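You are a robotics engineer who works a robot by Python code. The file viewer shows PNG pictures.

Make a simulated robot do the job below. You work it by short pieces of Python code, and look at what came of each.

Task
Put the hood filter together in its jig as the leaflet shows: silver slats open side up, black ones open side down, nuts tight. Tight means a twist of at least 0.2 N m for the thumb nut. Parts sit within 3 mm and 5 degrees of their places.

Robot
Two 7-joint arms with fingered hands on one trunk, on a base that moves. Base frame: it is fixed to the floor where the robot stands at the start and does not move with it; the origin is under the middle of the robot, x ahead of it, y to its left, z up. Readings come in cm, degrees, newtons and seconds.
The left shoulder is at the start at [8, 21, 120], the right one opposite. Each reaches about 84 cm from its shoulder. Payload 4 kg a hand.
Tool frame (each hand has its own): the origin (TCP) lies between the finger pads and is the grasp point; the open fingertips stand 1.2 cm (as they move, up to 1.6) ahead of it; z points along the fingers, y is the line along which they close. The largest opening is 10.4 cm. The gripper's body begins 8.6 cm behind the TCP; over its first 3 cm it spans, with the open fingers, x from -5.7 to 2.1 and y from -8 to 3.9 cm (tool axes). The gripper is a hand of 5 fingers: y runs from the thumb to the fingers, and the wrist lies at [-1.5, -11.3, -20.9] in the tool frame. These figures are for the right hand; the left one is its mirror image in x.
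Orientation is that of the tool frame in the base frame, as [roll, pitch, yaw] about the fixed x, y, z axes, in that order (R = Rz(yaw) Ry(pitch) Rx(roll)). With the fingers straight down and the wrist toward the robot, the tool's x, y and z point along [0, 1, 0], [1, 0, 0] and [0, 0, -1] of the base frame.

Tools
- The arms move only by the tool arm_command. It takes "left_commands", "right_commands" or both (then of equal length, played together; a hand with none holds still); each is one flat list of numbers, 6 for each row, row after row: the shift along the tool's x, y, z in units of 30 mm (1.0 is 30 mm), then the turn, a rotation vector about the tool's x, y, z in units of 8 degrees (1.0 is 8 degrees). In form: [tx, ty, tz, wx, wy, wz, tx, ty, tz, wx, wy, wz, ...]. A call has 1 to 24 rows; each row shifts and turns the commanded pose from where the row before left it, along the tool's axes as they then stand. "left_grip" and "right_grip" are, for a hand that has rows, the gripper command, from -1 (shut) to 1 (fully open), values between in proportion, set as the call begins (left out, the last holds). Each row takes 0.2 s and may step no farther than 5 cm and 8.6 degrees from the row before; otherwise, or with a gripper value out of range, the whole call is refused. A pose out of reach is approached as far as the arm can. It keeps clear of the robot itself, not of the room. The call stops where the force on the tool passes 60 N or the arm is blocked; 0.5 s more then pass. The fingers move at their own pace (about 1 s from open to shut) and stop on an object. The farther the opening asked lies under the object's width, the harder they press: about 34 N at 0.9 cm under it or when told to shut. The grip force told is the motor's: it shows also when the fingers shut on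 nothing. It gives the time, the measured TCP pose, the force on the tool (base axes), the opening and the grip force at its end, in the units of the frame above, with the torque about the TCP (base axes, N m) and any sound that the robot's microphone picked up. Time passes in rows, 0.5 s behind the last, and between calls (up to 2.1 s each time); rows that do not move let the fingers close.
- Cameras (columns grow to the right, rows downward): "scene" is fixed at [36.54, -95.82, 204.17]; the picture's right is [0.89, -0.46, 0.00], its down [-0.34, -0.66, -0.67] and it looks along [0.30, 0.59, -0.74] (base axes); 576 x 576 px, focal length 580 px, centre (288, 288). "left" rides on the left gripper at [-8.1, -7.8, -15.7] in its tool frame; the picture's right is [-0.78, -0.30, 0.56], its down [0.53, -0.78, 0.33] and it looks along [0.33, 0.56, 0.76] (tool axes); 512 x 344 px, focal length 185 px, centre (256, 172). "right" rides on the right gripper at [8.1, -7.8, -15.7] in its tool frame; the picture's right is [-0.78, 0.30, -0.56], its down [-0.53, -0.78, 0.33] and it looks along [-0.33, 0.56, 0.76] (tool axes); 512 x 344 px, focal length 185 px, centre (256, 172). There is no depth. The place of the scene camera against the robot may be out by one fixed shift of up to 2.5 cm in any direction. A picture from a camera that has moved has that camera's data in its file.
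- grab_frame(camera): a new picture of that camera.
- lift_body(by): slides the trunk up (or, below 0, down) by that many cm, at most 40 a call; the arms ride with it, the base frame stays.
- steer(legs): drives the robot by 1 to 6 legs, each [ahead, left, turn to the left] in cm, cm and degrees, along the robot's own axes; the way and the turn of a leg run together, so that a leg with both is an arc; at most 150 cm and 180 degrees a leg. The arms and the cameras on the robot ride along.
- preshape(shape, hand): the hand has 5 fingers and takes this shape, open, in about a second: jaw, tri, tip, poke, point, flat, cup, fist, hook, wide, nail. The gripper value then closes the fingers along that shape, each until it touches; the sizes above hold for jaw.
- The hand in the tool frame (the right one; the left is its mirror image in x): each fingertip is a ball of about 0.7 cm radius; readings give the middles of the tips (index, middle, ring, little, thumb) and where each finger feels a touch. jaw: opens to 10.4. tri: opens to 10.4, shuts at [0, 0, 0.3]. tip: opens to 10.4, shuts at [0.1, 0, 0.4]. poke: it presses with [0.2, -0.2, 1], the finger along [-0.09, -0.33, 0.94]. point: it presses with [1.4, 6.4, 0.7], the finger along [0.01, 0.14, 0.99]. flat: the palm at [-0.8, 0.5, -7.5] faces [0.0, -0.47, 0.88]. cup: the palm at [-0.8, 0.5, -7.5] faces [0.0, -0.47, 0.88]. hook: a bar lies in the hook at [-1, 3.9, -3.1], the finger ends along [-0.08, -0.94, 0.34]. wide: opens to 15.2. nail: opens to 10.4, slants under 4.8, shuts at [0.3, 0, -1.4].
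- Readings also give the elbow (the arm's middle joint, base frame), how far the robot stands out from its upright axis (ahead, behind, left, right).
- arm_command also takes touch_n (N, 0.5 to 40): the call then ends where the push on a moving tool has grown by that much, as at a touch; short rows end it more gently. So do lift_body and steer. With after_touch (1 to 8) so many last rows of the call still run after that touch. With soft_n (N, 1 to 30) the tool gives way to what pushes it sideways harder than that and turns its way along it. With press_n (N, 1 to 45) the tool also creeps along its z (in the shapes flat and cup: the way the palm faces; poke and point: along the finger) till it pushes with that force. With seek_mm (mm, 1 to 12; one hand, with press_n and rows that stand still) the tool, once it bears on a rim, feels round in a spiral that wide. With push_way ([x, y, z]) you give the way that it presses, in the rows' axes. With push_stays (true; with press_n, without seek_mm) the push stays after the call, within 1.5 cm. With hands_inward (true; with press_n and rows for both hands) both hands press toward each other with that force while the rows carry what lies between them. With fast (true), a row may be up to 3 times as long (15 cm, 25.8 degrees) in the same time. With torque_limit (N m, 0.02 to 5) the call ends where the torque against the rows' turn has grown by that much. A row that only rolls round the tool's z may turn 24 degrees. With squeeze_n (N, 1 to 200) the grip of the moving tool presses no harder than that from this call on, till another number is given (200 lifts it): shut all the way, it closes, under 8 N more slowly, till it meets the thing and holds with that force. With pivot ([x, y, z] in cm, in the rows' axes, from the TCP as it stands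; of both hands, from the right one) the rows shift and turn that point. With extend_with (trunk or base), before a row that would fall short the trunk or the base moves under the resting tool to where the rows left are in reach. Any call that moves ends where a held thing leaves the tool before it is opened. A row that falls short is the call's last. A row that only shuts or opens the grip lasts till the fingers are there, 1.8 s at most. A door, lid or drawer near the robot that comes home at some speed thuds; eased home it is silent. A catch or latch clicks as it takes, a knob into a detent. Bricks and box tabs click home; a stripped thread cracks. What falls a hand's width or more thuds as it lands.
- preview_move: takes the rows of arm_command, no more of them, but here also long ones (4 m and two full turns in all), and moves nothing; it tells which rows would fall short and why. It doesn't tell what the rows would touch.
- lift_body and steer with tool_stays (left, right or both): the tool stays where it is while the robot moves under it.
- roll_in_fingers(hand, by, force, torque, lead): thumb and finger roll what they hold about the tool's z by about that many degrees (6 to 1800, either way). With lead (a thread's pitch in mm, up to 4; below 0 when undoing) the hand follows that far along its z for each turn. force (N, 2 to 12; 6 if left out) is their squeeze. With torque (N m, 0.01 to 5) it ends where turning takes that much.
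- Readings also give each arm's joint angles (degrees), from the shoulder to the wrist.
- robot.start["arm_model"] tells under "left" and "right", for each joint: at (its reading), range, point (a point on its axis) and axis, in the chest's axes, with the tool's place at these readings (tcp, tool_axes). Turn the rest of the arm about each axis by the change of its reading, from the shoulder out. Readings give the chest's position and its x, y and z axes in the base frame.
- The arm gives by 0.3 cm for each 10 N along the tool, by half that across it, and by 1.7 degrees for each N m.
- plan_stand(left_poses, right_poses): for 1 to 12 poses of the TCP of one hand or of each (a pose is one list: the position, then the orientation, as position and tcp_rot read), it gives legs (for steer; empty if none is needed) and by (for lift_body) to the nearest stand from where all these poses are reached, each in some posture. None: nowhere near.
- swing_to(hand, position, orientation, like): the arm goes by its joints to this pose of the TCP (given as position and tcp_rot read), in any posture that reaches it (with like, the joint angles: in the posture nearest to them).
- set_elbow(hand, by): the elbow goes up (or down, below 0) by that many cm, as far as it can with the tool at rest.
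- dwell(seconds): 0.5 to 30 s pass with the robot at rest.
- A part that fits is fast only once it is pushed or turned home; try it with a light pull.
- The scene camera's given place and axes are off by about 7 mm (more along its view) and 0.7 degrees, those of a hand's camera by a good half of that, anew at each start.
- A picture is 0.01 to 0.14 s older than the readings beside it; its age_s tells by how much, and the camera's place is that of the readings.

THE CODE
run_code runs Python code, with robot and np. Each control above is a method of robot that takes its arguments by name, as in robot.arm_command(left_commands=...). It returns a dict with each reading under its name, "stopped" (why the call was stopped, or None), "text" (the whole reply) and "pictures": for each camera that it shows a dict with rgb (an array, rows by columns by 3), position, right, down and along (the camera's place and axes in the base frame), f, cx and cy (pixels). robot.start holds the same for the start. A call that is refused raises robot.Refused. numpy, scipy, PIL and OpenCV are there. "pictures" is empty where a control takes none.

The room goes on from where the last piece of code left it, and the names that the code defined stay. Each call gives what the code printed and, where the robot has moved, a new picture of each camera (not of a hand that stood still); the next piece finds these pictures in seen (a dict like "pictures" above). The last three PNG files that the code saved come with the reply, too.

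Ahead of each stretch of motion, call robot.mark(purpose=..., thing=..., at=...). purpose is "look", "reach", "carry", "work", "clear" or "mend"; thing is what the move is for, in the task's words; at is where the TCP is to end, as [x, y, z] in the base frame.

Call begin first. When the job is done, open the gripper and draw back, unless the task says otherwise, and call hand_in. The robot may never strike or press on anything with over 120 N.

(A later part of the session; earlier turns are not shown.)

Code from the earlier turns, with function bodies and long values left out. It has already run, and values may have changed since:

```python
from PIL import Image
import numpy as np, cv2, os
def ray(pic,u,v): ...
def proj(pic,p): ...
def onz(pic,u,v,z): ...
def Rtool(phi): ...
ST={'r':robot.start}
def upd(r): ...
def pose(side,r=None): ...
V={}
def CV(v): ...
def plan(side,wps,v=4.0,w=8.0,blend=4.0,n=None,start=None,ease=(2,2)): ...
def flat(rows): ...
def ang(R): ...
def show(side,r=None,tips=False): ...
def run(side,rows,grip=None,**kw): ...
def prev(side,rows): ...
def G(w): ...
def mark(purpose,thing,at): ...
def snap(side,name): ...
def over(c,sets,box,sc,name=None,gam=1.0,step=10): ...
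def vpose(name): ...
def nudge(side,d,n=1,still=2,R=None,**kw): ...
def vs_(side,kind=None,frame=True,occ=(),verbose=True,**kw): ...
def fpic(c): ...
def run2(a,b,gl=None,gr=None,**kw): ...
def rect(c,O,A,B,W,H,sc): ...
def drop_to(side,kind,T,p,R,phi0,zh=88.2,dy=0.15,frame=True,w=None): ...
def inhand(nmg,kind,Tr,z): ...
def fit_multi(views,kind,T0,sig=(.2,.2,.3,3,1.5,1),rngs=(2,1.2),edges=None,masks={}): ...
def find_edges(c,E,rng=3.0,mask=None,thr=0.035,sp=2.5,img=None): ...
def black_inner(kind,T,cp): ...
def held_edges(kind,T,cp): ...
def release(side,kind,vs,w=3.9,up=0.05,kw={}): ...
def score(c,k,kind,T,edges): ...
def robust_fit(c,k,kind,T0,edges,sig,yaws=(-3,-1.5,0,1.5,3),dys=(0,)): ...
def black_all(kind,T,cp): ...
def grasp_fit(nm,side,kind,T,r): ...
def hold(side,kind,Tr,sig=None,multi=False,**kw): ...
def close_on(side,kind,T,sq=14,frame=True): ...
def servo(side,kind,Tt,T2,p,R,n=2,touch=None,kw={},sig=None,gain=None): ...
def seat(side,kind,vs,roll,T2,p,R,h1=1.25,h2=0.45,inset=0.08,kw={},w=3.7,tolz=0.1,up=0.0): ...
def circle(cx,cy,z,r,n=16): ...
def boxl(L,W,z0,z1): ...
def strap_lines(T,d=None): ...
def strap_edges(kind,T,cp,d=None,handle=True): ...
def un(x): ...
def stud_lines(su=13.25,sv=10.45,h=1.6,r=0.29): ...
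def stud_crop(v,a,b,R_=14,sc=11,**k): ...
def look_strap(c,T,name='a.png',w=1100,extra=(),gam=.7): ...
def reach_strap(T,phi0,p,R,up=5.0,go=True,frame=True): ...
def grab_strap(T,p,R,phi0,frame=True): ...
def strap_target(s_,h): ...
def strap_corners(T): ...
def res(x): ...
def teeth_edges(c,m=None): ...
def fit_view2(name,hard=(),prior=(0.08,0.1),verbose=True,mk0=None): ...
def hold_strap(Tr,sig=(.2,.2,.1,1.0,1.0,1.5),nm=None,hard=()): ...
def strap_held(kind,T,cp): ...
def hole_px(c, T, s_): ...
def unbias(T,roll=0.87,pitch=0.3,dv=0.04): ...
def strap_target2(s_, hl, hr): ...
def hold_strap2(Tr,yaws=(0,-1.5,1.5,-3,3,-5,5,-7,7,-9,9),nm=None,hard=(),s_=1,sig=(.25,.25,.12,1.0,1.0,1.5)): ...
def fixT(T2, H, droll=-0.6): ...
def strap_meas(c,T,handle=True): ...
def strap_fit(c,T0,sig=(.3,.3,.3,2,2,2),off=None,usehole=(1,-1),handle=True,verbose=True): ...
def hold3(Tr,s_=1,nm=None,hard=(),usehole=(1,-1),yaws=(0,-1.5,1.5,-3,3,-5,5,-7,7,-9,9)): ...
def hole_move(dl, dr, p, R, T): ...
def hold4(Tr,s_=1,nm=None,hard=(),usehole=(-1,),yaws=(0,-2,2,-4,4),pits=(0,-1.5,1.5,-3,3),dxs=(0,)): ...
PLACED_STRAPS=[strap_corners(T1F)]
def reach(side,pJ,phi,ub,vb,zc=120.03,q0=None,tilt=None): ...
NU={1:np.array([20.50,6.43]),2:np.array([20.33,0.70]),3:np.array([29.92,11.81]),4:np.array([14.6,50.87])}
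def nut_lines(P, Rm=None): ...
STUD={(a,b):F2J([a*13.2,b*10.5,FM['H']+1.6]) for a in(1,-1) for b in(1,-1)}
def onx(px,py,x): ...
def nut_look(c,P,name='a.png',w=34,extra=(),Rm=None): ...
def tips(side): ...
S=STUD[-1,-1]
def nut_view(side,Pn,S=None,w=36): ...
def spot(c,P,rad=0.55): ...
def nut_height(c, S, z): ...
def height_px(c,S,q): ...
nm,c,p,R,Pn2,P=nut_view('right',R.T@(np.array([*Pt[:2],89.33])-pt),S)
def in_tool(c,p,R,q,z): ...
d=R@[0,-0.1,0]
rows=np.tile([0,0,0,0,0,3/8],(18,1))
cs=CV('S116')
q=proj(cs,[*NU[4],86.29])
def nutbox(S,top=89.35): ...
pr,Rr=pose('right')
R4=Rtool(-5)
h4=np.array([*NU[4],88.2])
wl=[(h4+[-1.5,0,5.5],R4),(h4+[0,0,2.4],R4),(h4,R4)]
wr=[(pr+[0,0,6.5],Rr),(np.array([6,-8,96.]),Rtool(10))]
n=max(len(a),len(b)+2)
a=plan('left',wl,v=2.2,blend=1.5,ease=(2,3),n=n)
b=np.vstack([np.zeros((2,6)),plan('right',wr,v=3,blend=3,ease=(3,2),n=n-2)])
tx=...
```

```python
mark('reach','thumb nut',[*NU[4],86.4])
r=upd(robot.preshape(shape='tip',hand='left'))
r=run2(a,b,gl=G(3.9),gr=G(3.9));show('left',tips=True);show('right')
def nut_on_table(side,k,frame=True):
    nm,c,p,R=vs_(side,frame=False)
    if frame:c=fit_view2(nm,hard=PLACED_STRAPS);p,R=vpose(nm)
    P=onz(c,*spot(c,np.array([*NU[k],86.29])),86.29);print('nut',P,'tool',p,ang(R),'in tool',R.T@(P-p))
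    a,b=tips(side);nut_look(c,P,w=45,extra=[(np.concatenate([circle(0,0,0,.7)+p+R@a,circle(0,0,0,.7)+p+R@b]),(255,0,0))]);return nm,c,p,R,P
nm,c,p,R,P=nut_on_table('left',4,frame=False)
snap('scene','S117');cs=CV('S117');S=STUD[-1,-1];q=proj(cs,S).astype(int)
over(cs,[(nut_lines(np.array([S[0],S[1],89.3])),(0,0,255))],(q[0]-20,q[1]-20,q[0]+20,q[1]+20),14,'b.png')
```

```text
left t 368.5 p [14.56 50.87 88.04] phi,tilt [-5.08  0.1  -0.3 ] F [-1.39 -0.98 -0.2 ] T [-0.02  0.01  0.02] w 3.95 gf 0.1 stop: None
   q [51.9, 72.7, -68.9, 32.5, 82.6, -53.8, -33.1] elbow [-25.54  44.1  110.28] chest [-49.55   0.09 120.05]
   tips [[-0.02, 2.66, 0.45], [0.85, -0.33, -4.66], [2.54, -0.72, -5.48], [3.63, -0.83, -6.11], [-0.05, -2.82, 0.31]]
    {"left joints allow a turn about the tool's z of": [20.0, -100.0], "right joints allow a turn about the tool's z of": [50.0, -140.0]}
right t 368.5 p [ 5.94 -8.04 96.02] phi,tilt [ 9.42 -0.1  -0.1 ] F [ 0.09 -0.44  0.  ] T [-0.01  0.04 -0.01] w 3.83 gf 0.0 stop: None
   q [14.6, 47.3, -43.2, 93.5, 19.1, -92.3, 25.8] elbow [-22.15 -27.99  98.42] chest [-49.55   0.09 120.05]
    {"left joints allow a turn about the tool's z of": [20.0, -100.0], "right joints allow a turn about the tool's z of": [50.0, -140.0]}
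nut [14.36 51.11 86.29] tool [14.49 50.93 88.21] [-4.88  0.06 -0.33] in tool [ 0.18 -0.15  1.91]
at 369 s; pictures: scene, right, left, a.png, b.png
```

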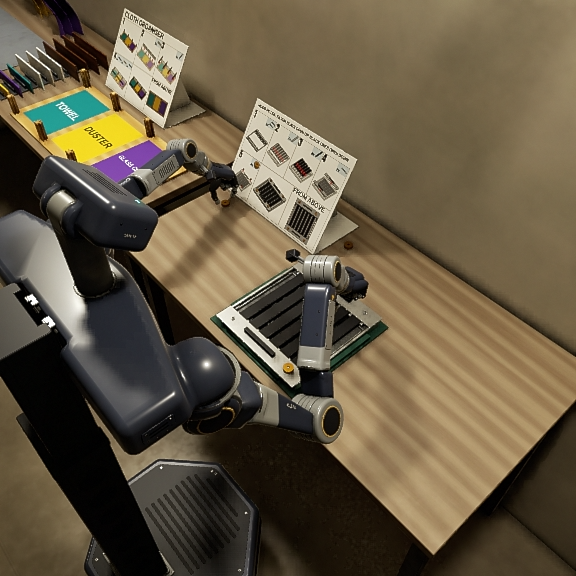

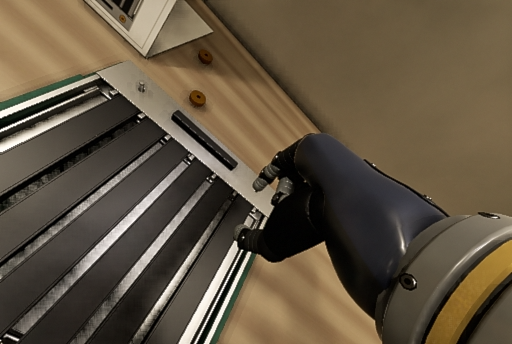

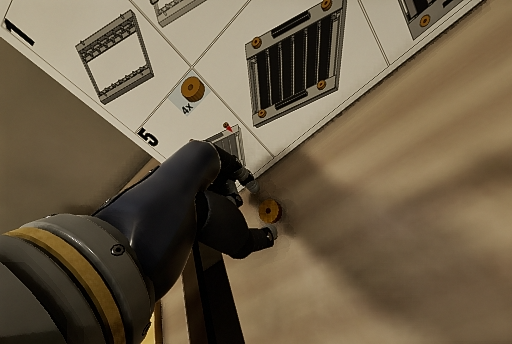

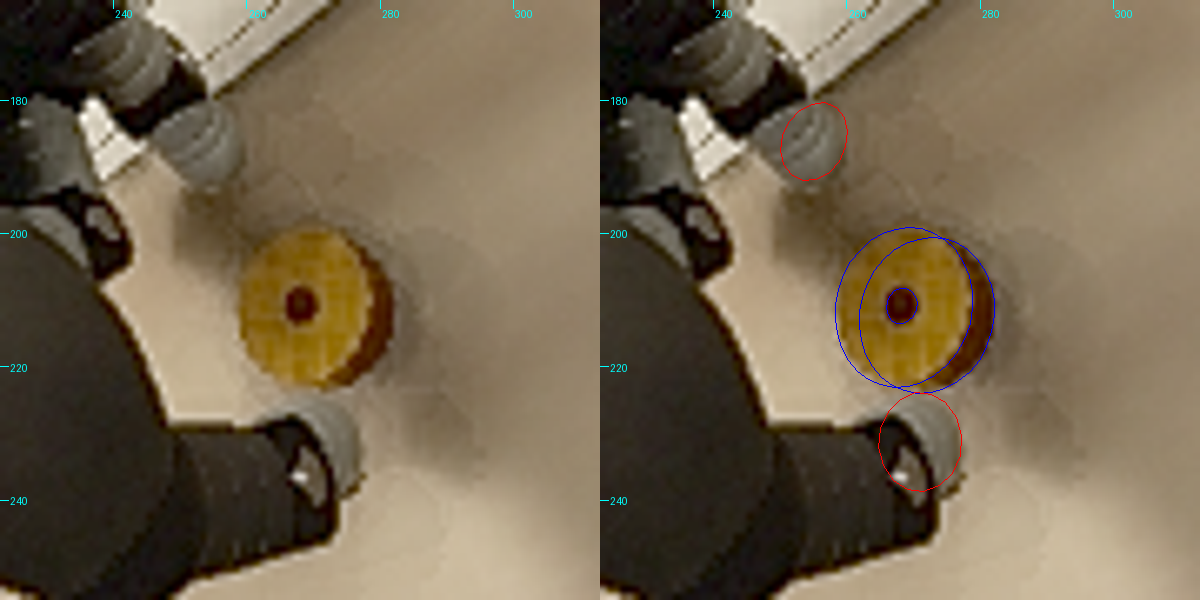

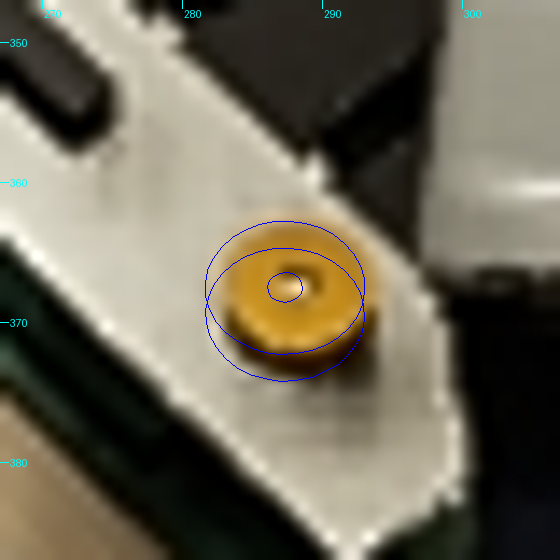

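```python
def nut_grab(side,p,R,P,Rn,k,dz=0.0,frame=True,sq=12):
    sx=0.05 if side=='right' else -0.05
    pp=np.array([P[0],P[1],86.41+dz])-Rn@[sx,0.0,0]
    r=run(side,plan(side,[(pp+[0,0,1.0],Rn),(pp,Rn)],v=0.55,start=(p,R),blend=0.4,ease=(0,2)),touch_n=3);show(side,tips=True)
    assert pose(side)[0][2]<86.72
    r=run(side,np.zeros((1,6)),grip=-1,squeeze_n=sq);show(side,tips=True)
    nm,c,p,R=vs_(side,frame=False)
    if frame:c=fit_view2(nm,hard=PLACED_STRAPS);p,R=vpose(nm)
    zt=(p[2] if frame else (p[2]+pose(side)[0][2])/2)-86.29
    Pn=in_tool(c,p,R,spot(c,np.array([P[0],P[1],86.29])),zt);P=p+R@Pn;print('nut',P,'tool',p,ang(R),'in tool',Pn)
    a,b=tips(side);nut_look(c,P,w=36,extra=[(np.concatenate([circle(0,0,0,.7)+p+R@a,circle(0,0,0,.7)+p+R@b]),(255,0,0))]);return nm,c,p,R,Pn
nm,c,p,R,Pn=nut_grab('left',p,R,P+[-0.03,0.03,0],R4,4,dz=0.08,frame=False)
```

```text
left t 369.9 p [14.42 51.11 86.4 ] phi,tilt [-4.88 -0.2   0.  ] F [0.34 0.12 0.7 ] T [-0.04  0.02  0.02] w 3.95 gf 0.1 stop: None
   q [51.7, 71.0, -68.5, 31.6, 82.3, -52.1, -34.8] elbow [-25.58  43.34 109.43] chest [-49.52   0.09 120.05]
   tips [[-0.02, 2.66, 0.45], [0.85, -0.33, -4.66], [2.54, -0.72, -5.48], [3.63, -0.83, -6.11], [-0.05, -2.82, 0.31]]
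    {"left joints allow a turn about the tool's z of": [10.0, -100.0]}
left t 371.6 p [14.41 51.12 86.42] phi,tilt [-4.88 -0.2   0.1 ] F [-0.36  0.61 -0.3 ] T [-0.02 -0.01 -0.01] w 2.06 gf 5.5 stop: None
   q [51.8, 71.0, -68.5, 31.7, 82.3, -52.1, -34.7] elbow [-25.63  43.88 109.43] chest [-49.53   0.1  120.05]
   tips [[0.06, 1.55, 0.43], [0.87, -0.33, -5.32], [2.46, -0.69, -6.09], [3.52, -0.79, -6.73], [0.08, -1.92, 0.35]]
    {'left_mean force': [0.19, 0.25, 0.14], 'left_touch': [[-0.07, 1.1, 0.39], None, None, None, [-0.23, -1.43, 0.28]], 'right_mean force': [-0.03, -0.08, -0.12], "left joints allow a turn about the tool's z of": [10.0, -100.0]}
nut [14.12 50.83 86.28] tool [14.31 50.96 86.4 ] [-4.98 -0.19  0.03] in tool [-0.15 -0.18  0.12]
at 372 s; pictures: scene, left, a.png
```

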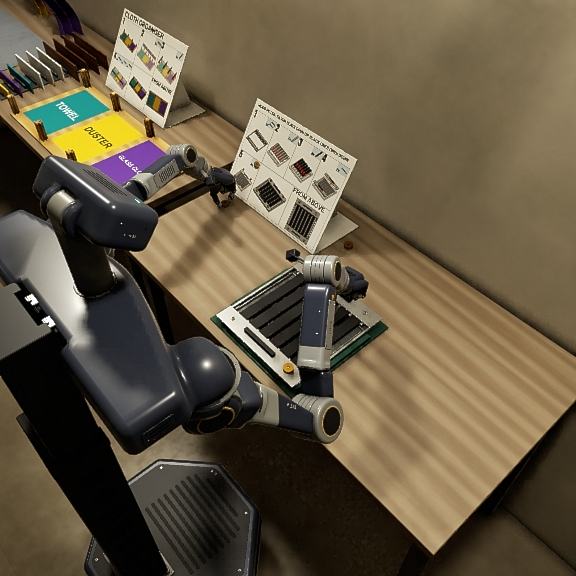

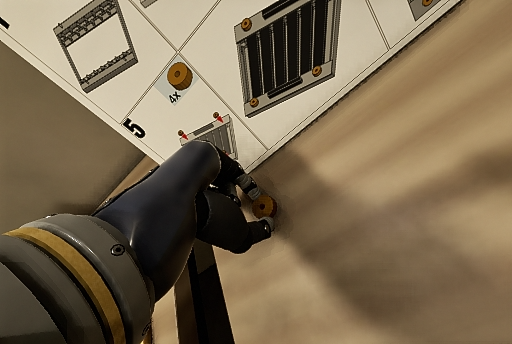

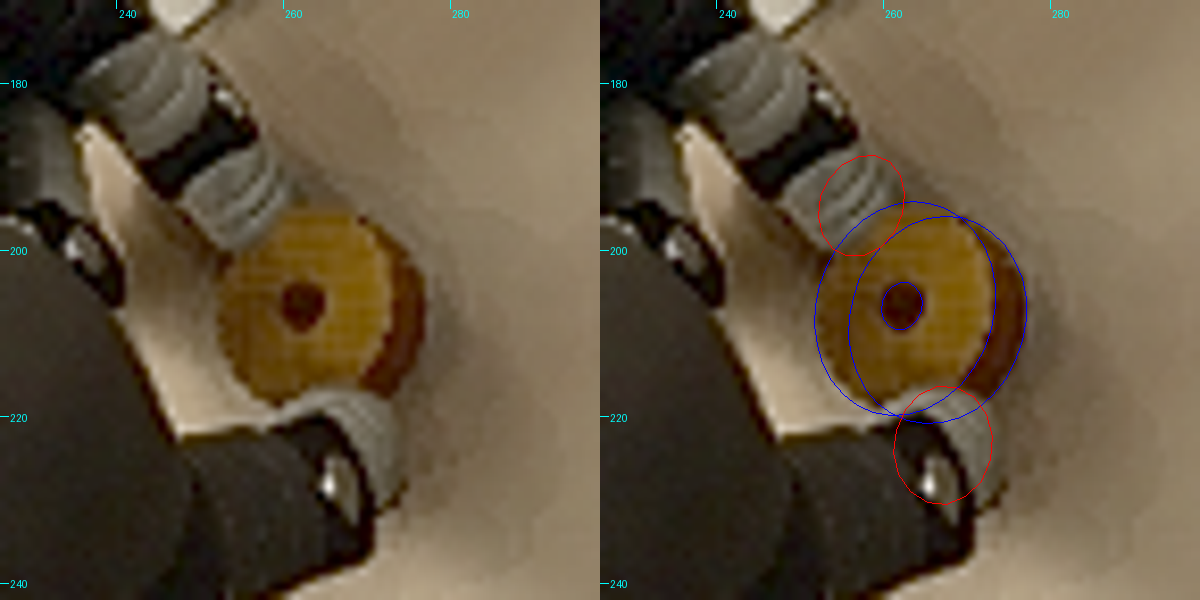

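```python
S=STUD[-1,1];Rs=Rtool(-3)
pt=S+[0,0,0.9+1.3]-Rs@Pn
rows=plan('left',[(np.array([p[0]-1,p[1]-.5,93.0]),R),(pt+[0,0,2.5],Rs),(pt,Rs)],v=4,start=(p,R),blend=2.5,ease=(3,3))
ext=np.vstack([plan('left',[(pt-[0,0,2],Rs)],start=(pt,Rs),n=1),[[0,0,0,0,0,70/8]]])
tx=prev('left',np.vstack([rows,ext]));print(len(rows),tx[:200])
assert tx.startswith('every row')
mark('carry','thumb nut',pt-[0,0,1.5])
r=run('left',rows);show('left',tips=True)
nm,c,p,R,Pn,P=nut_view('left',Pn,S)
```

```text
17 every row is in reach
left fingertips at the last pose, as now bent (base frame): [[68.5, -5.0, 89.1], [68.3, -2.9, 94.8], [69.5, -1.8, 95.6], [70.4, -1.1, 96.2], [66.7, -2.0, 89.2]]
left t 375.5 p [-13.55  11.03  91.5 ] phi,tilt [-2.98  0.    0.1 ] F [-0.21  0.37 -0.7 ] T [ 0.02  0.   -0.02] w 2.16 gf 5.0 stop: None
   q [51.7, 55.7, -101.5, 133.8, 20.7, -95.8, 71.5] elbow [-27.92  41.45 103.28] chest [-49.74  -0.1  119.91]
   tips [[0.06, 1.55, 0.43], [0.92, -0.11, -5.87], [2.47, -0.44, -6.61], [3.62, -0.65, -7.06], [-0.09, -1.94, 0.3]]
    {'left_touch': [[-0.05, 1.13, 0.38], None, None, None, [-0.3, -1.35, 0.31]], "left joints allow a turn about the tool's z of": [250.0, -20.0]}
L117 view corr [ 0.06  0.03 -0.1   0.03 -0.07 -0.08] sd [0.03 0.05 0.05] n 209 mad 0.07 teeth []
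tool [-13.47  10.93  91.38] [-2.99 -0.14  0.  ] nut in tool [-0.29 -0.13  0.12] nut top [-13.61  10.64  91.26] ('rel. stud top', array([-0.01, -0.04,  2.08]))
at 376 s; pictures: scene, left, a.png
```

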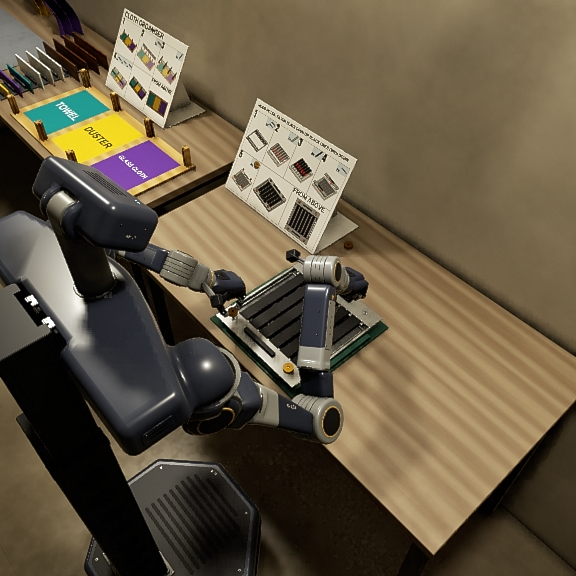

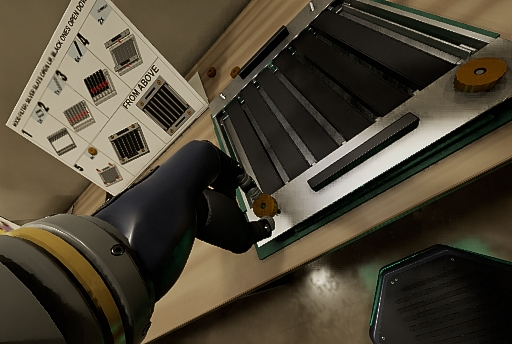

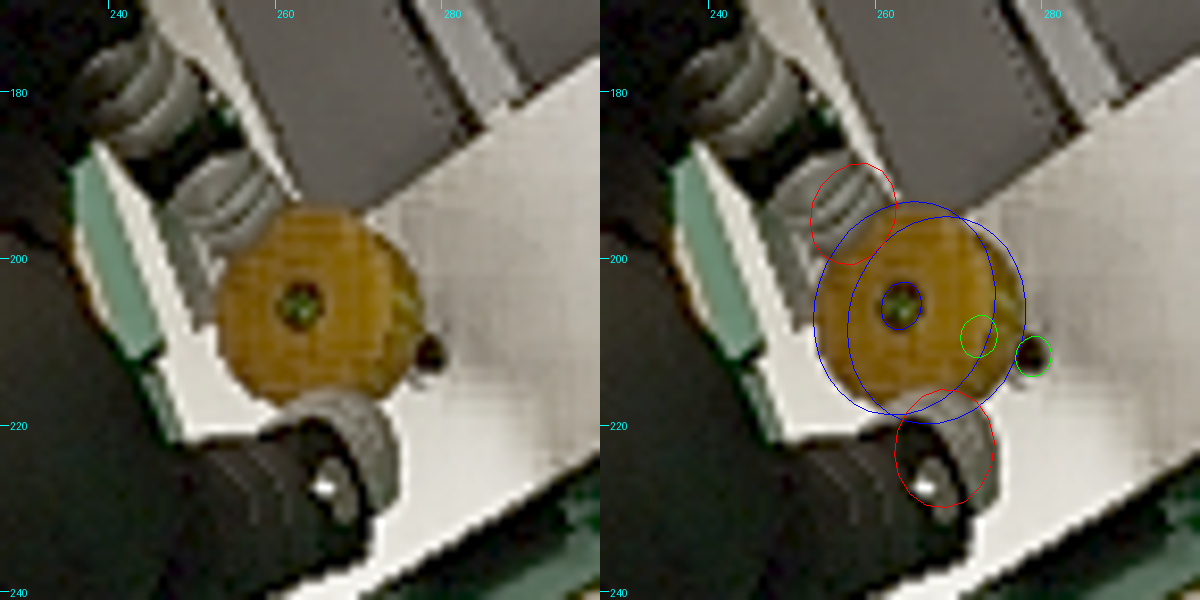

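```python
Pn=np.array([-0.26,-0.13,0.12])
pa=S+[0,0,0.3+1.3]-Rs@Pn;pb=S+[0,0,0.45]-Rs@Pn
rows=np.vstack([plan('left',[(pa,Rs)],v=0.3,start=(p,R),ease=(0,0)),plan('left',[(pb,Rs)],v=0.15,start=(pa,Rs),ease=(0,0))]);print(len(rows),pa,pb)
r=run('left',rows,touch_n=2.5);show('left',tips=True)
nm,c,p,R,Pn2,P=nut_view('left',Pn,S)
```

```text
10 [-13.46  10.93  90.9 ] [-13.46  10.93  89.75]
left t 378.0 p [-13.38  10.9   89.95] phi,tilt [-2.98  0.   -0.  ] F [-1.78  1.09  0.7 ] T [-0.01 -0.04  0.01] w 1.95 gf 6.0 stop: None
   q [53.3, 54.7, -105.5, 132.2, 17.7, -92.9, 71.9] elbow [-28.46  41.81 103.07] chest [-49.79  -0.09 119.91]
   tips [[0.06, 1.55, 0.43], [0.94, -0.21, -5.76], [2.44, -0.42, -6.39], [3.69, -0.64, -6.96], [-0.06, -2.02, 0.35]]
    {'left_touch': [[-0.06, 1.11, 0.32], None, None, None, [-0.09, -1.41, 0.27]], "left joints allow a turn about the tool's z of": [250.0, -20.0]}
L118 view corr [-0.03 -0.    0.   -0.02 -0.02 -0.01] sd [0.03 0.05 0.04] n 184 mad 0.06 teeth []
tool [-13.37  10.8   89.79] [-2.99 -0.15 -0.02] nut in tool [-0.16 -0.2   0.12] nut top [-13.57  10.65  89.67] ('rel. stud top', array([ 0.03, -0.03,  0.49]))
at 378 s; pictures: scene, left, a.png
```

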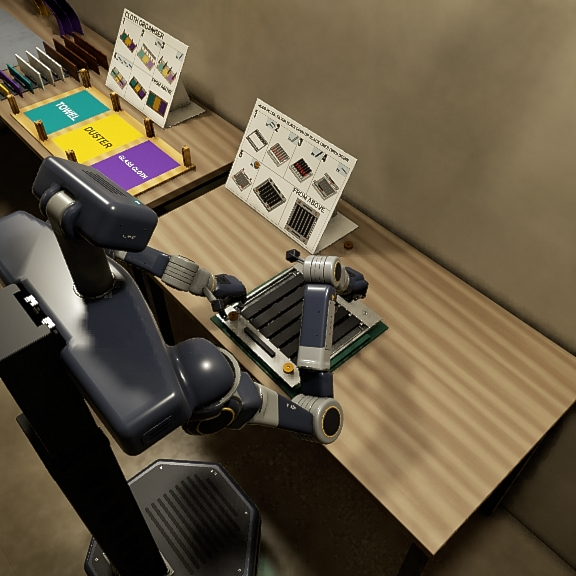

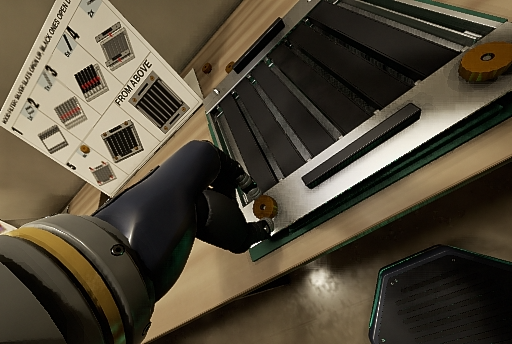

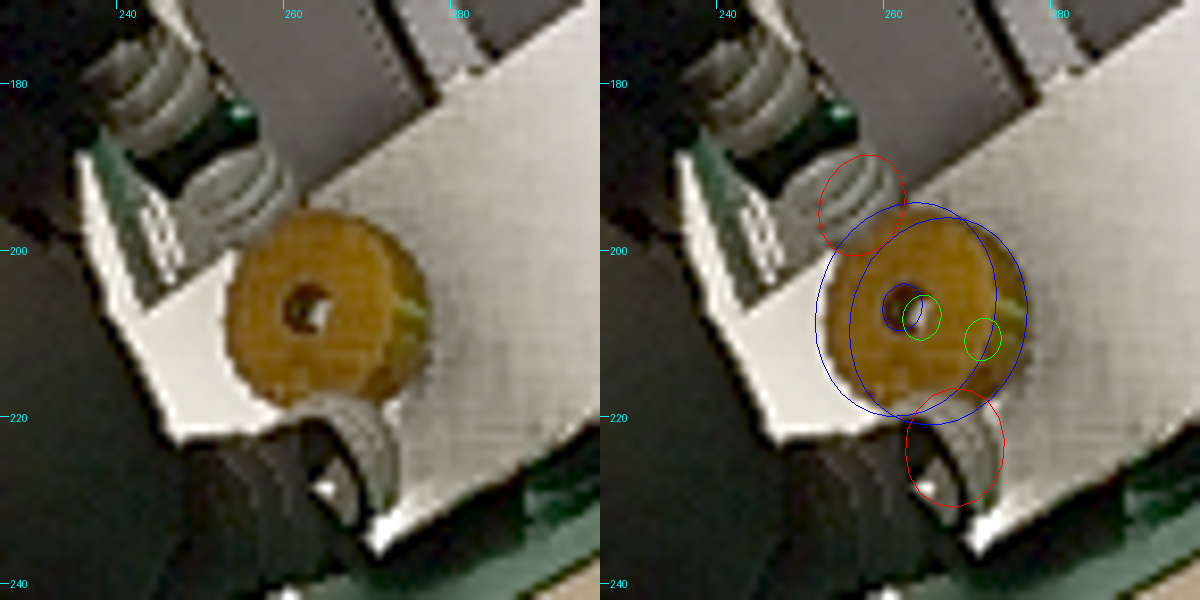

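```python
mark('work','thumb nut',p-[0,0,.4])
r=upd(robot.roll_in_fingers(hand='left',by=1200,force=7,torque=0.07,lead=1.0));show('left',tips=True)
nm,c,p,R,Pn2,P=nut_view('left',Pn,S)
```

```text
left t 431.5 p [-13.54  10.92  89.57] phi,tilt [-2.98  0.3   0.3 ] F [-0.39  0.1   0.1 ] T [-0.04 -0.02  0.01] w 2.07 gf 0.0 stop: the twist at the wrist rose to the torque asked for
   q [53.2, 54.5, -105.7, 131.8, 17.8, -92.9, 71.8] elbow [-28.31  41.55 102.79] chest [-49.72  -0.12 119.9 ]
   tips [[-0.93, 1.89, 0.47], [0.75, -0.29, -5.16], [2.45, -0.54, -5.81], [3.53, -0.72, -6.41], [0.77, -2.12, 0.46]]
    {'fingers rolled': 1088.0, 'strokes': 27}
L119 view corr [ 0.12  0.03 -0.11  0.03 -0.03 -0.04] sd [0.03 0.05 0.04] n 179 mad 0.06 teeth [(2, 2, -0.04)]
tool [-13.35  10.77  89.56] [-2.98  0.33  0.29] nut in tool [-0.22 -0.38  0.12] nut top [-13.75  10.58  89.44] ('rel. stud top', array([-0.15, -0.11,  0.26]))
at 432 s; pictures: scene, left, a.png
```

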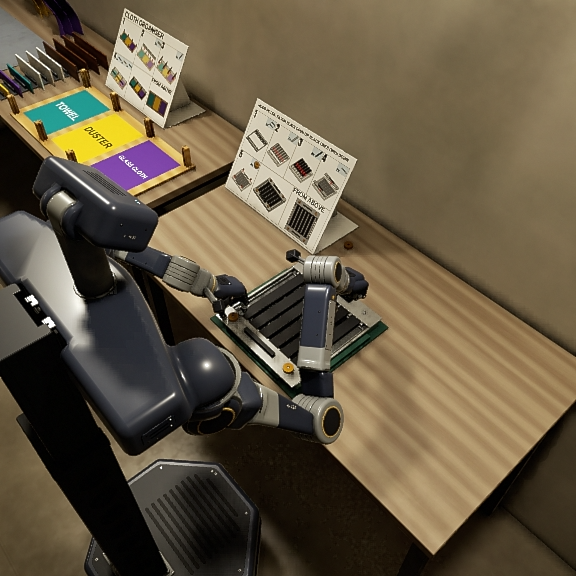

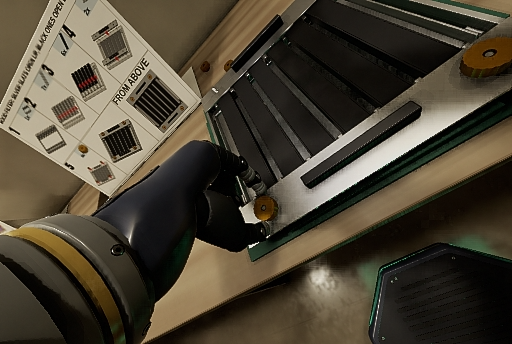

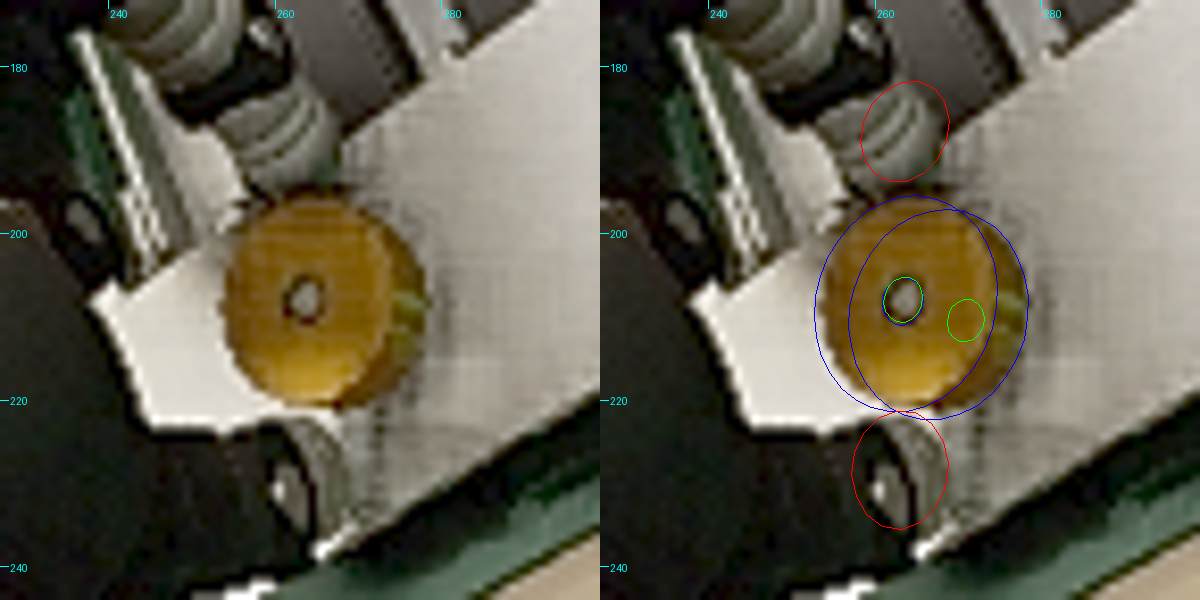

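```python
def nut_regrip(side,p,R,S,q=None,c=None):
    Pc=np.array([S[0],S[1],89.38]) if q is None else np.array([*onz(c,*q,89.2)[:2],89.38])
    d=Pc-R@[0.03 if side=='right' else -0.05,-0.02,0]-p;print('shift',d)
    r=nudge(side,d,n=2,still=0,grip=G(3.5));show(side,tips=True)
    r=run(side,np.zeros((5,6)),grip=-1,squeeze_n=25);show(side,tips=True);return r
r=nut_regrip('left',p,R,S)
```

```text
shift [-0.23 -0.04 -0.18]
left t 432.5 p [-13.61  10.94  89.57] phi,tilt [-2.98  0.3   0.3 ] F [-0.74  1.12  0.2 ] T [ 0.01  0.02 -0.03] w 3.35 gf 0.1 stop: None
   q [53.6, 54.3, -106.7, 131.8, 17.0, -92.5, 72.0] elbow [-28.66  41.46 103.14] chest [-49.73  -0.11 119.9 ]
   tips [[0.01, 2.4, 0.41], [0.86, -0.24, -4.77], [2.43, -0.78, -5.56], [3.56, -0.74, -6.17], [-0.06, -2.47, 0.25]]
    {"left joints allow a turn about the tool's z of": [250.0, -20.0]}
left t 434.7 p [-13.49  11.1   89.39] phi,tilt [-2.88  0.4   0.5 ] F [-0.03  1.46  0.  ] T [ 0.03 -0.01  0.03] w 1.67 gf 24.4 stop: None
   q [53.8, 54.3, -106.8, 131.8, 17.0, -92.5, 72.0] elbow [-28.56  41.73 102.62] chest [-49.72  -0.06 119.9 ]
   tips [[0.01, 1.46, 0.29], [0.76, -0.19, -5.8], [2.53, -0.64, -6.4], [3.68, -0.55, -7.0], [0.01, -1.77, 0.24]]
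    {'left_mean force': [-0.19, 1.5, 0.05], 'left_touch': [[-0.14, 1.03, 0.36], None, None, None, [-0.14, -1.23, 0.31]], 'right_mean force': [-0.07, -0.01, 0.06], "left joints allow a turn about the tool's z of": [250.0, -20.0]}
at 435 s; pictures: scene, left
```

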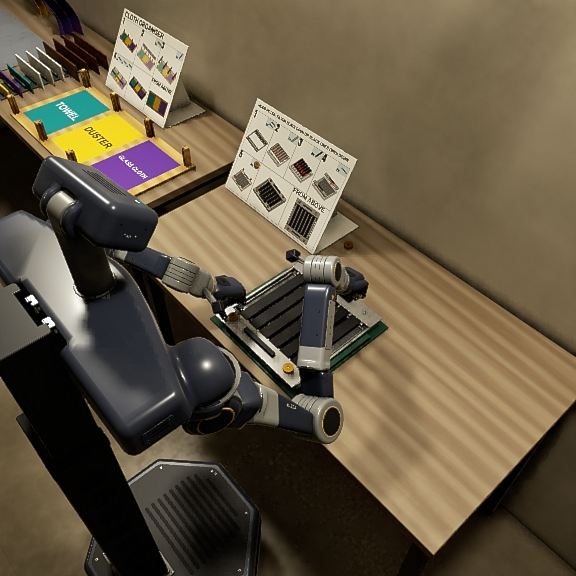

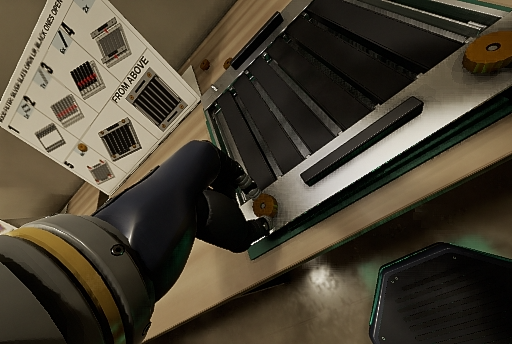

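```python
def nut_twist(side,n=24):
    t=[a for a in ST['r'][side+'_touch'] if a];ctr=np.mean(t,0);assert len(t)==2
    r=run(side,np.tile([0,0,0,0,0,3/8],(n,1)),torque_limit=0.28,pivot=[float(ctr[0]*.8),float(ctr[1]*.8),0]);show(side,tips=True)
    nm,c,p,R=vs_(side,frame=False);Image.fromarray(V[nm]['rgb']).crop((215,165,300,250)).resize((680,680),Image.BICUBIC).save('a.png');return r
r=nut_twist('left')
```

```text
left t 439.0 p [-12.22  11.07  89.52] phi,tilt [-37.29  -0.4    1.2 ] F [10.45 -2.32 -2.3 ] T [ 0.01 -0.04  0.06] w 0.49 gf 24.7 stop: stopped in row 14 (left hand): the held thing left the tool; the commanded pose is now the measured one
   q [64.9, 70.9, -109.4, 127.7, 40.5, -56.0, 36.9] elbow [-31.2   47.28 110.88] chest [-49.44  -0.11 120.11]
   tips [[-0.21, 0.38, 0.21], [0.82, -0.24, -5.95], [2.56, -0.49, -6.49], [3.68, -0.55, -7.0], [0.49, 0.59, -0.32]]
    {'left_touch': [[-0.16, 0.32, 0.05], None, None, None, None], "left joints allow a turn about the tool's z of": [220.0, -60.0], 'stopped in row 14 (left hand)': 'the held thing left the tool; the commanded pose is now the measured one'}
at 439 s; pictures: scene, left, a.png
```

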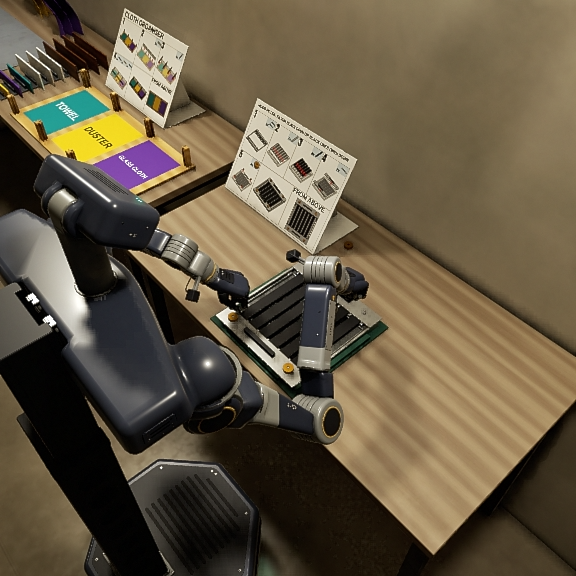

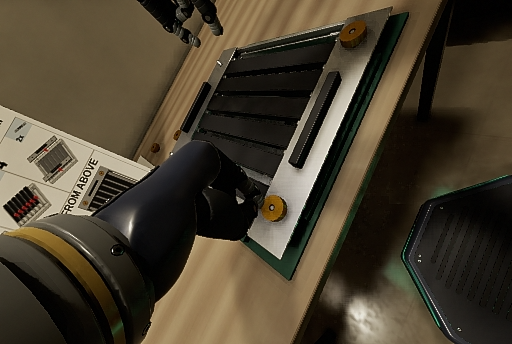

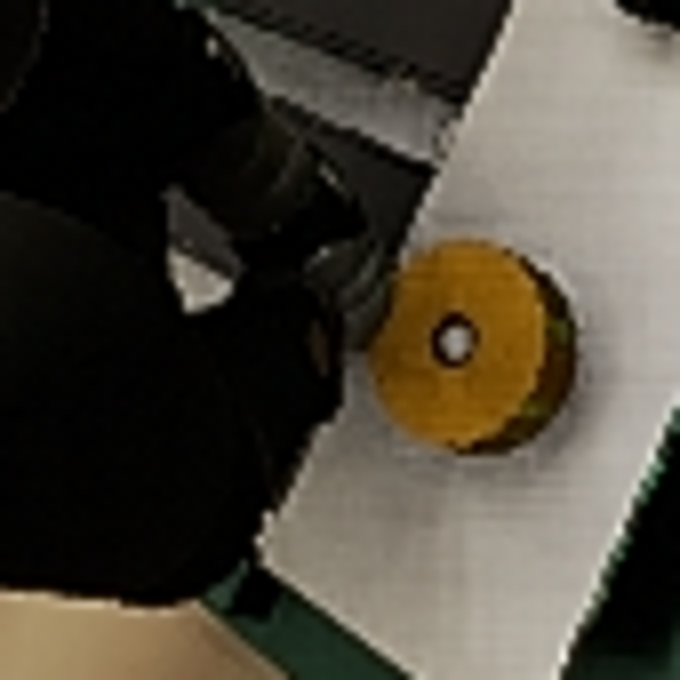

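```python
p,R=pose('left');Rs=Rtool(-25)
top_=np.array([S[0],S[1],92.0])
mark('mend','thumb nut',top_)
rows=plan('left',[(p+[0.45,-0.05,0.1],R),(p+[0.45,-0.05,2.0],R),(top_,Rs)],v=0.9,w=4,start=(p,R),blend=0.35,ease=(3,2));print(len(rows),prev('left',rows)[:25])
r=run('left',rows);show('left',tips=True)
r=upd(robot.preshape(shape='tri',hand='left'));show('left',tips=True)
nm,c,p,R=vs_('left',frame=False);c=fit_view2(nm,hard=PLACED_STRAPS);p,R=vpose(nm);print('tool',p,ang(R))
nut_look(c,np.array([S[0],S[1],89.2]),w=30,extra=[(stud_lines(13.2,10.5),(0,255,0))])
over(c,[(strap_lines((strap_target(-1,0.15))),(255,0,0)),(strap_lines((strap_target(1,0.15))),(255,0,0)),(stud_lines(13.2,10.5),(0,255,0))],(150,0,470,290),3.4,'b.png',gam=.7,step=20)
```

```text
8 every row is in reach
lef
left t 441.0 p [-14.04  10.75  92.  ] phi,tilt [-25.28   0.     0.  ] F [ 0.09 -0.44  0.3 ] T [ 0.04 -0.03  0.01] w 0.14 gf 24.4 stop: None
   q [61.6, 67.9, -105.0, 134.4, 34.9, -71.6, 53.2] elbow [-29.98  46.08 109.48] chest [-49.64  -0.11 120.21]
   tips [[-0.38, -1.04, -0.37], [0.85, -0.12, -5.86], [2.56, -0.49, -6.49], [3.68, -0.55, -7.0], [0.58, 0.69, -0.45]]
    {"left joints allow a turn about the tool's z of": [230.0, -40.0]}
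left t 441.9 p [-14.02  10.75  91.99] phi,tilt [-25.48  -0.    -0.1 ] F [-0.59 -0.26  0.3 ] T [-0.02  0.01  0.02] w 9.65 gf 0.0 stop: None
   q [61.5, 67.9, -105.0, 134.3, 35.0, -71.6, 53.1] elbow [-29.98  46.08 109.48] chest [-49.64  -0.11 120.21]
   tips [[-0.85, 5.61, 0.41], [0.99, 5.44, 0.47], [2.47, -0.67, -5.86], [3.63, -0.8, -6.52], [0.1, -5.41, 0.39]]
L121 view corr [ 0.05  0.03 -0.    0.02 -0.08 -0.05] sd [0.04 0.06 0.06] n 197 mad 0.07 teeth []
tool [-14.07  10.69  91.95] [-25.4   -0.03  -0.04]
at 442 s; pictures: scene, left, a.png, b.png
```

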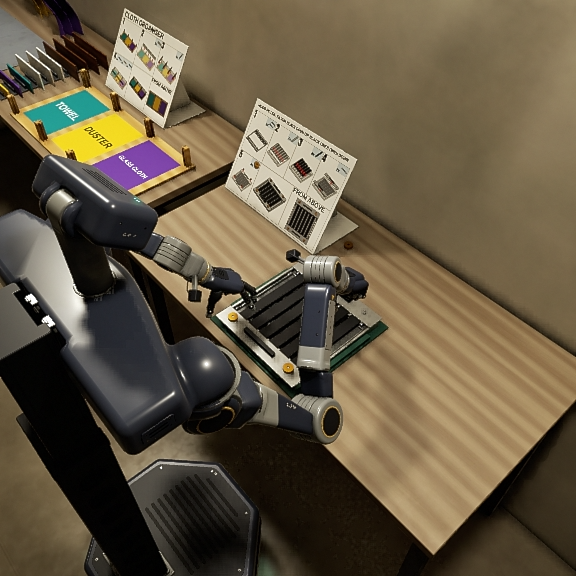

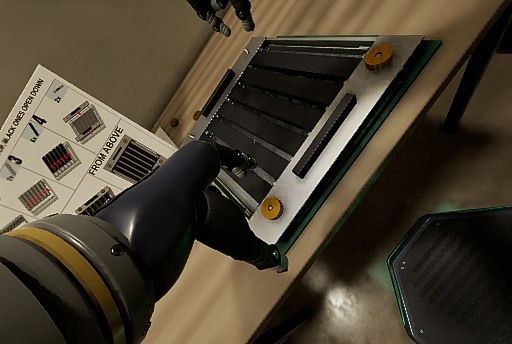

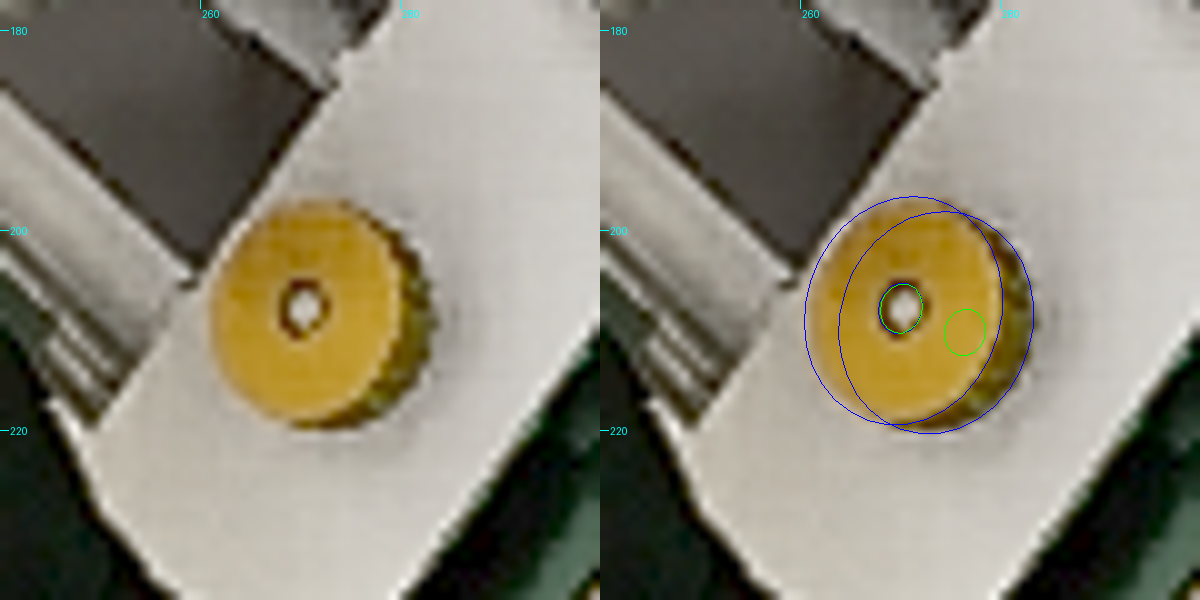

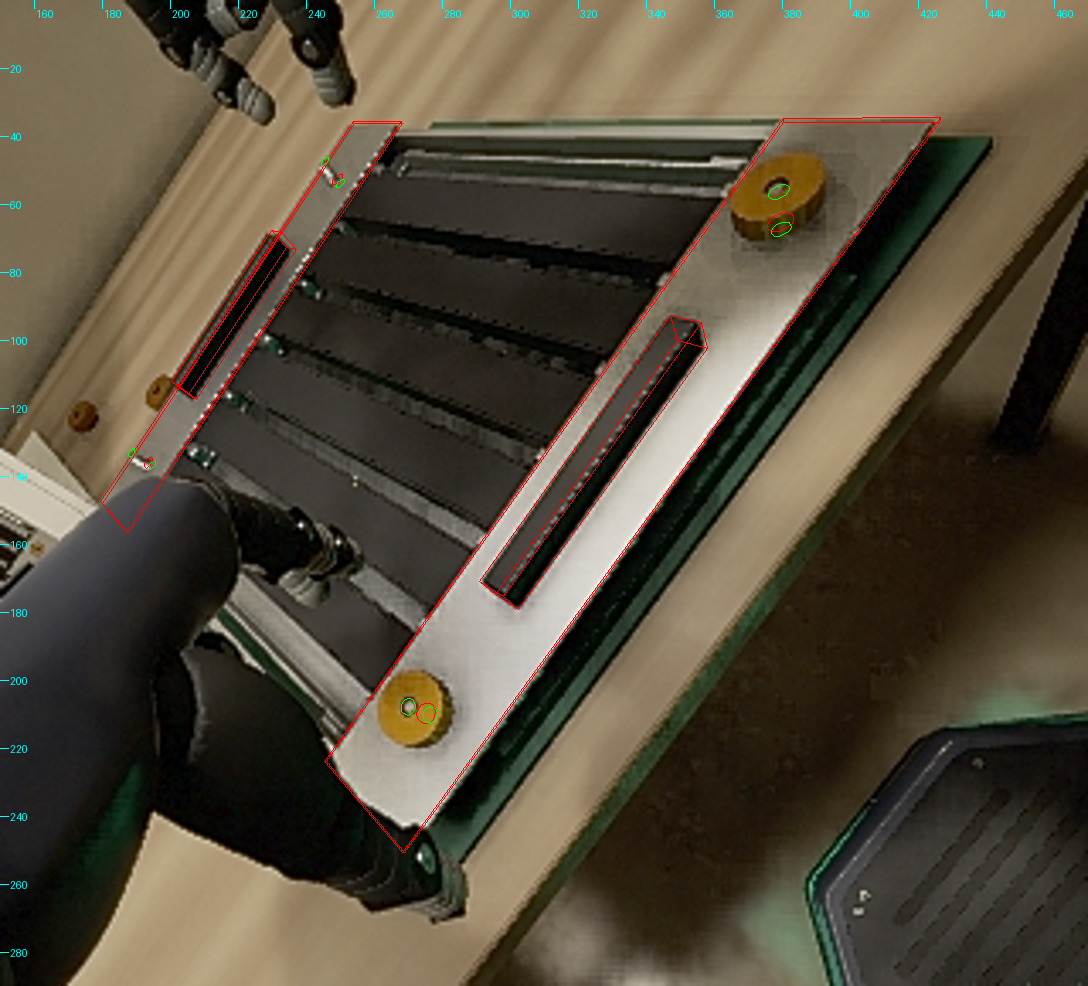

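```python
def tri_down(side,p,R,S,Rs,z=89.40,dy=0.0):
    pp=np.array([S[0],S[1],z])+Rs@[0,dy,0]
    r=run(side,np.vstack([plan(side,[(pp+[0,0,2.0],Rs)],v=0.3,start=(p,R),ease=(0,0),n=3),plan(side,[(pp,Rs)],v=0.55,start=(pp+[0,0,2.0],Rs),ease=(0,2))]),grip=G(3.7),touch_n=3);show(side,tips=True)
    nm,c,p,R=vs_(side,frame=False);c=fit_view2(nm,hard=PLACED_STRAPS);p,R=vpose(nm);print('tool',p,ang(R),'nut in tool',R.T@(np.array([S[0],S[1],89.2])-p))
    f=np.array(ST['r'][side+'_fingertips'],float)
    nut_look(c,np.array([S[0],S[1],89.2]),w=36,extra=[(np.concatenate([circle(0,0,0,.7)+p+R@f[i] for i in(0,1,4)]),(255,0,0))]);return nm,c,p,R
nm,c,p,R=tri_down('left',p,R,S,Rs)
```

```text
left t 445.9 p [-13.81  10.66  89.5 ] phi,tilt [-24.98  -0.    -0.1 ] F [-0.58  0.15 -0.1 ] T [ 0.03 -0.03  0.01] w 3.77 gf 0.1 stop: None
   q [62.2, 65.8, -110.5, 131.7, 29.5, -68.4, 54.1] elbow [-30.2   45.88 108.16] chest [-49.66  -0.07 120.01]
   tips [[-0.79, 2.58, 0.35], [0.87, 2.64, 0.37], [2.52, -0.66, -5.51], [3.58, -0.76, -6.2], [-0.06, -2.49, 0.14]]
    {"left joints allow a turn about the tool's z of": [40.0, -50.0]}
L122 view corr [ 0.    0.06 -0.06  0.03 -0.06 -0.06] sd [0.03 0.05 0.04] n 264 mad 0.08 teeth [(2, 4, -0.55)]
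tool [-13.75  10.59  89.41] [-24.96  -0.08  -0.12] nut in tool [0.15 0.1  0.21]
at 446 s; pictures: scene, left, a.png
```

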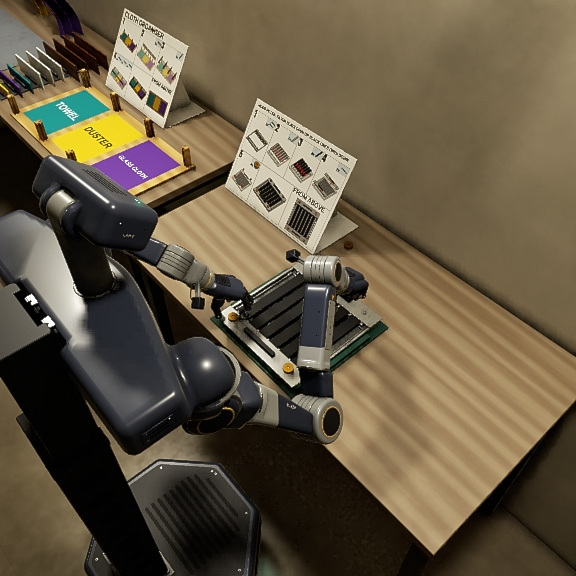

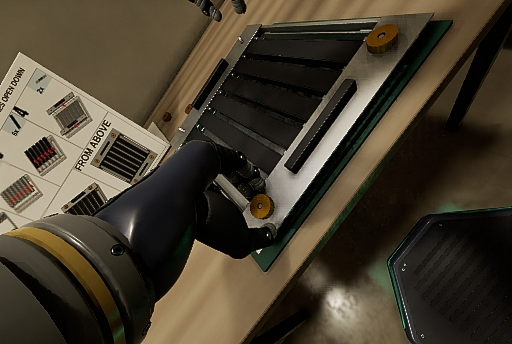

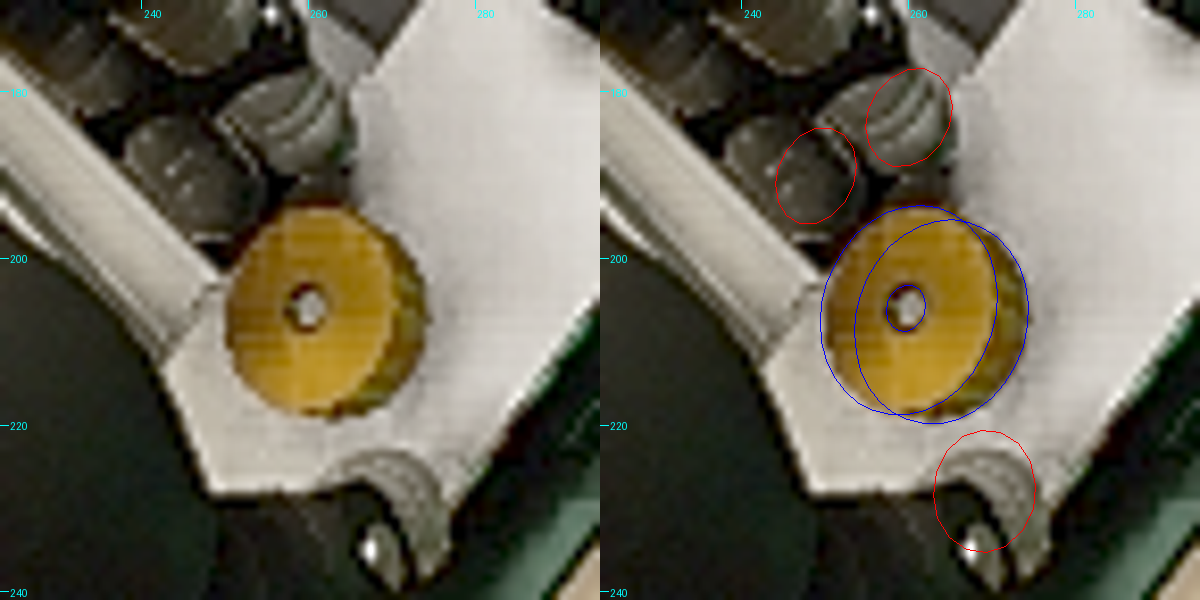

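```python
mark('work','thumb nut',p)
r=run('left',np.vstack([[0.13/3,0.08/3,0.08/3,0,0,0],np.zeros((6,6))]),grip=-1,squeeze_n=28);show('left',tips=True)
```

```text
left t 447.8 p [-13.54  10.67  89.29] phi,tilt [-24.98  -0.    -0.1 ] F [-1.1   1.32  0.  ] T [0.02 0.01 0.  ] w 1.66 gf 18.9 stop: None
   q [62.4, 65.8, -110.5, 131.3, 29.7, -67.9, 53.8] elbow [-30.33  46.24 108.43] chest [-49.68  -0.05 120.01]
   tips [[-0.86, 1.57, 0.44], [0.94, 1.37, 0.36], [2.41, -0.66, -6.04], [3.62, -0.69, -6.68], [0.03, -1.7, 0.28]]
    {'left_mean force': [-0.18, 0.07, 0.21], 'left_touch': [[-0.76, 1.2, 0.44], [0.6, 0.85, 0.3], None, None, [0.13, -1.33, 0.32]], 'right_mean force': [-0.06, -0.15, -0.04], "left joints allow a turn about the tool's z of": [40.0, -50.0]}
at 448 s; pictures: scene, left
```

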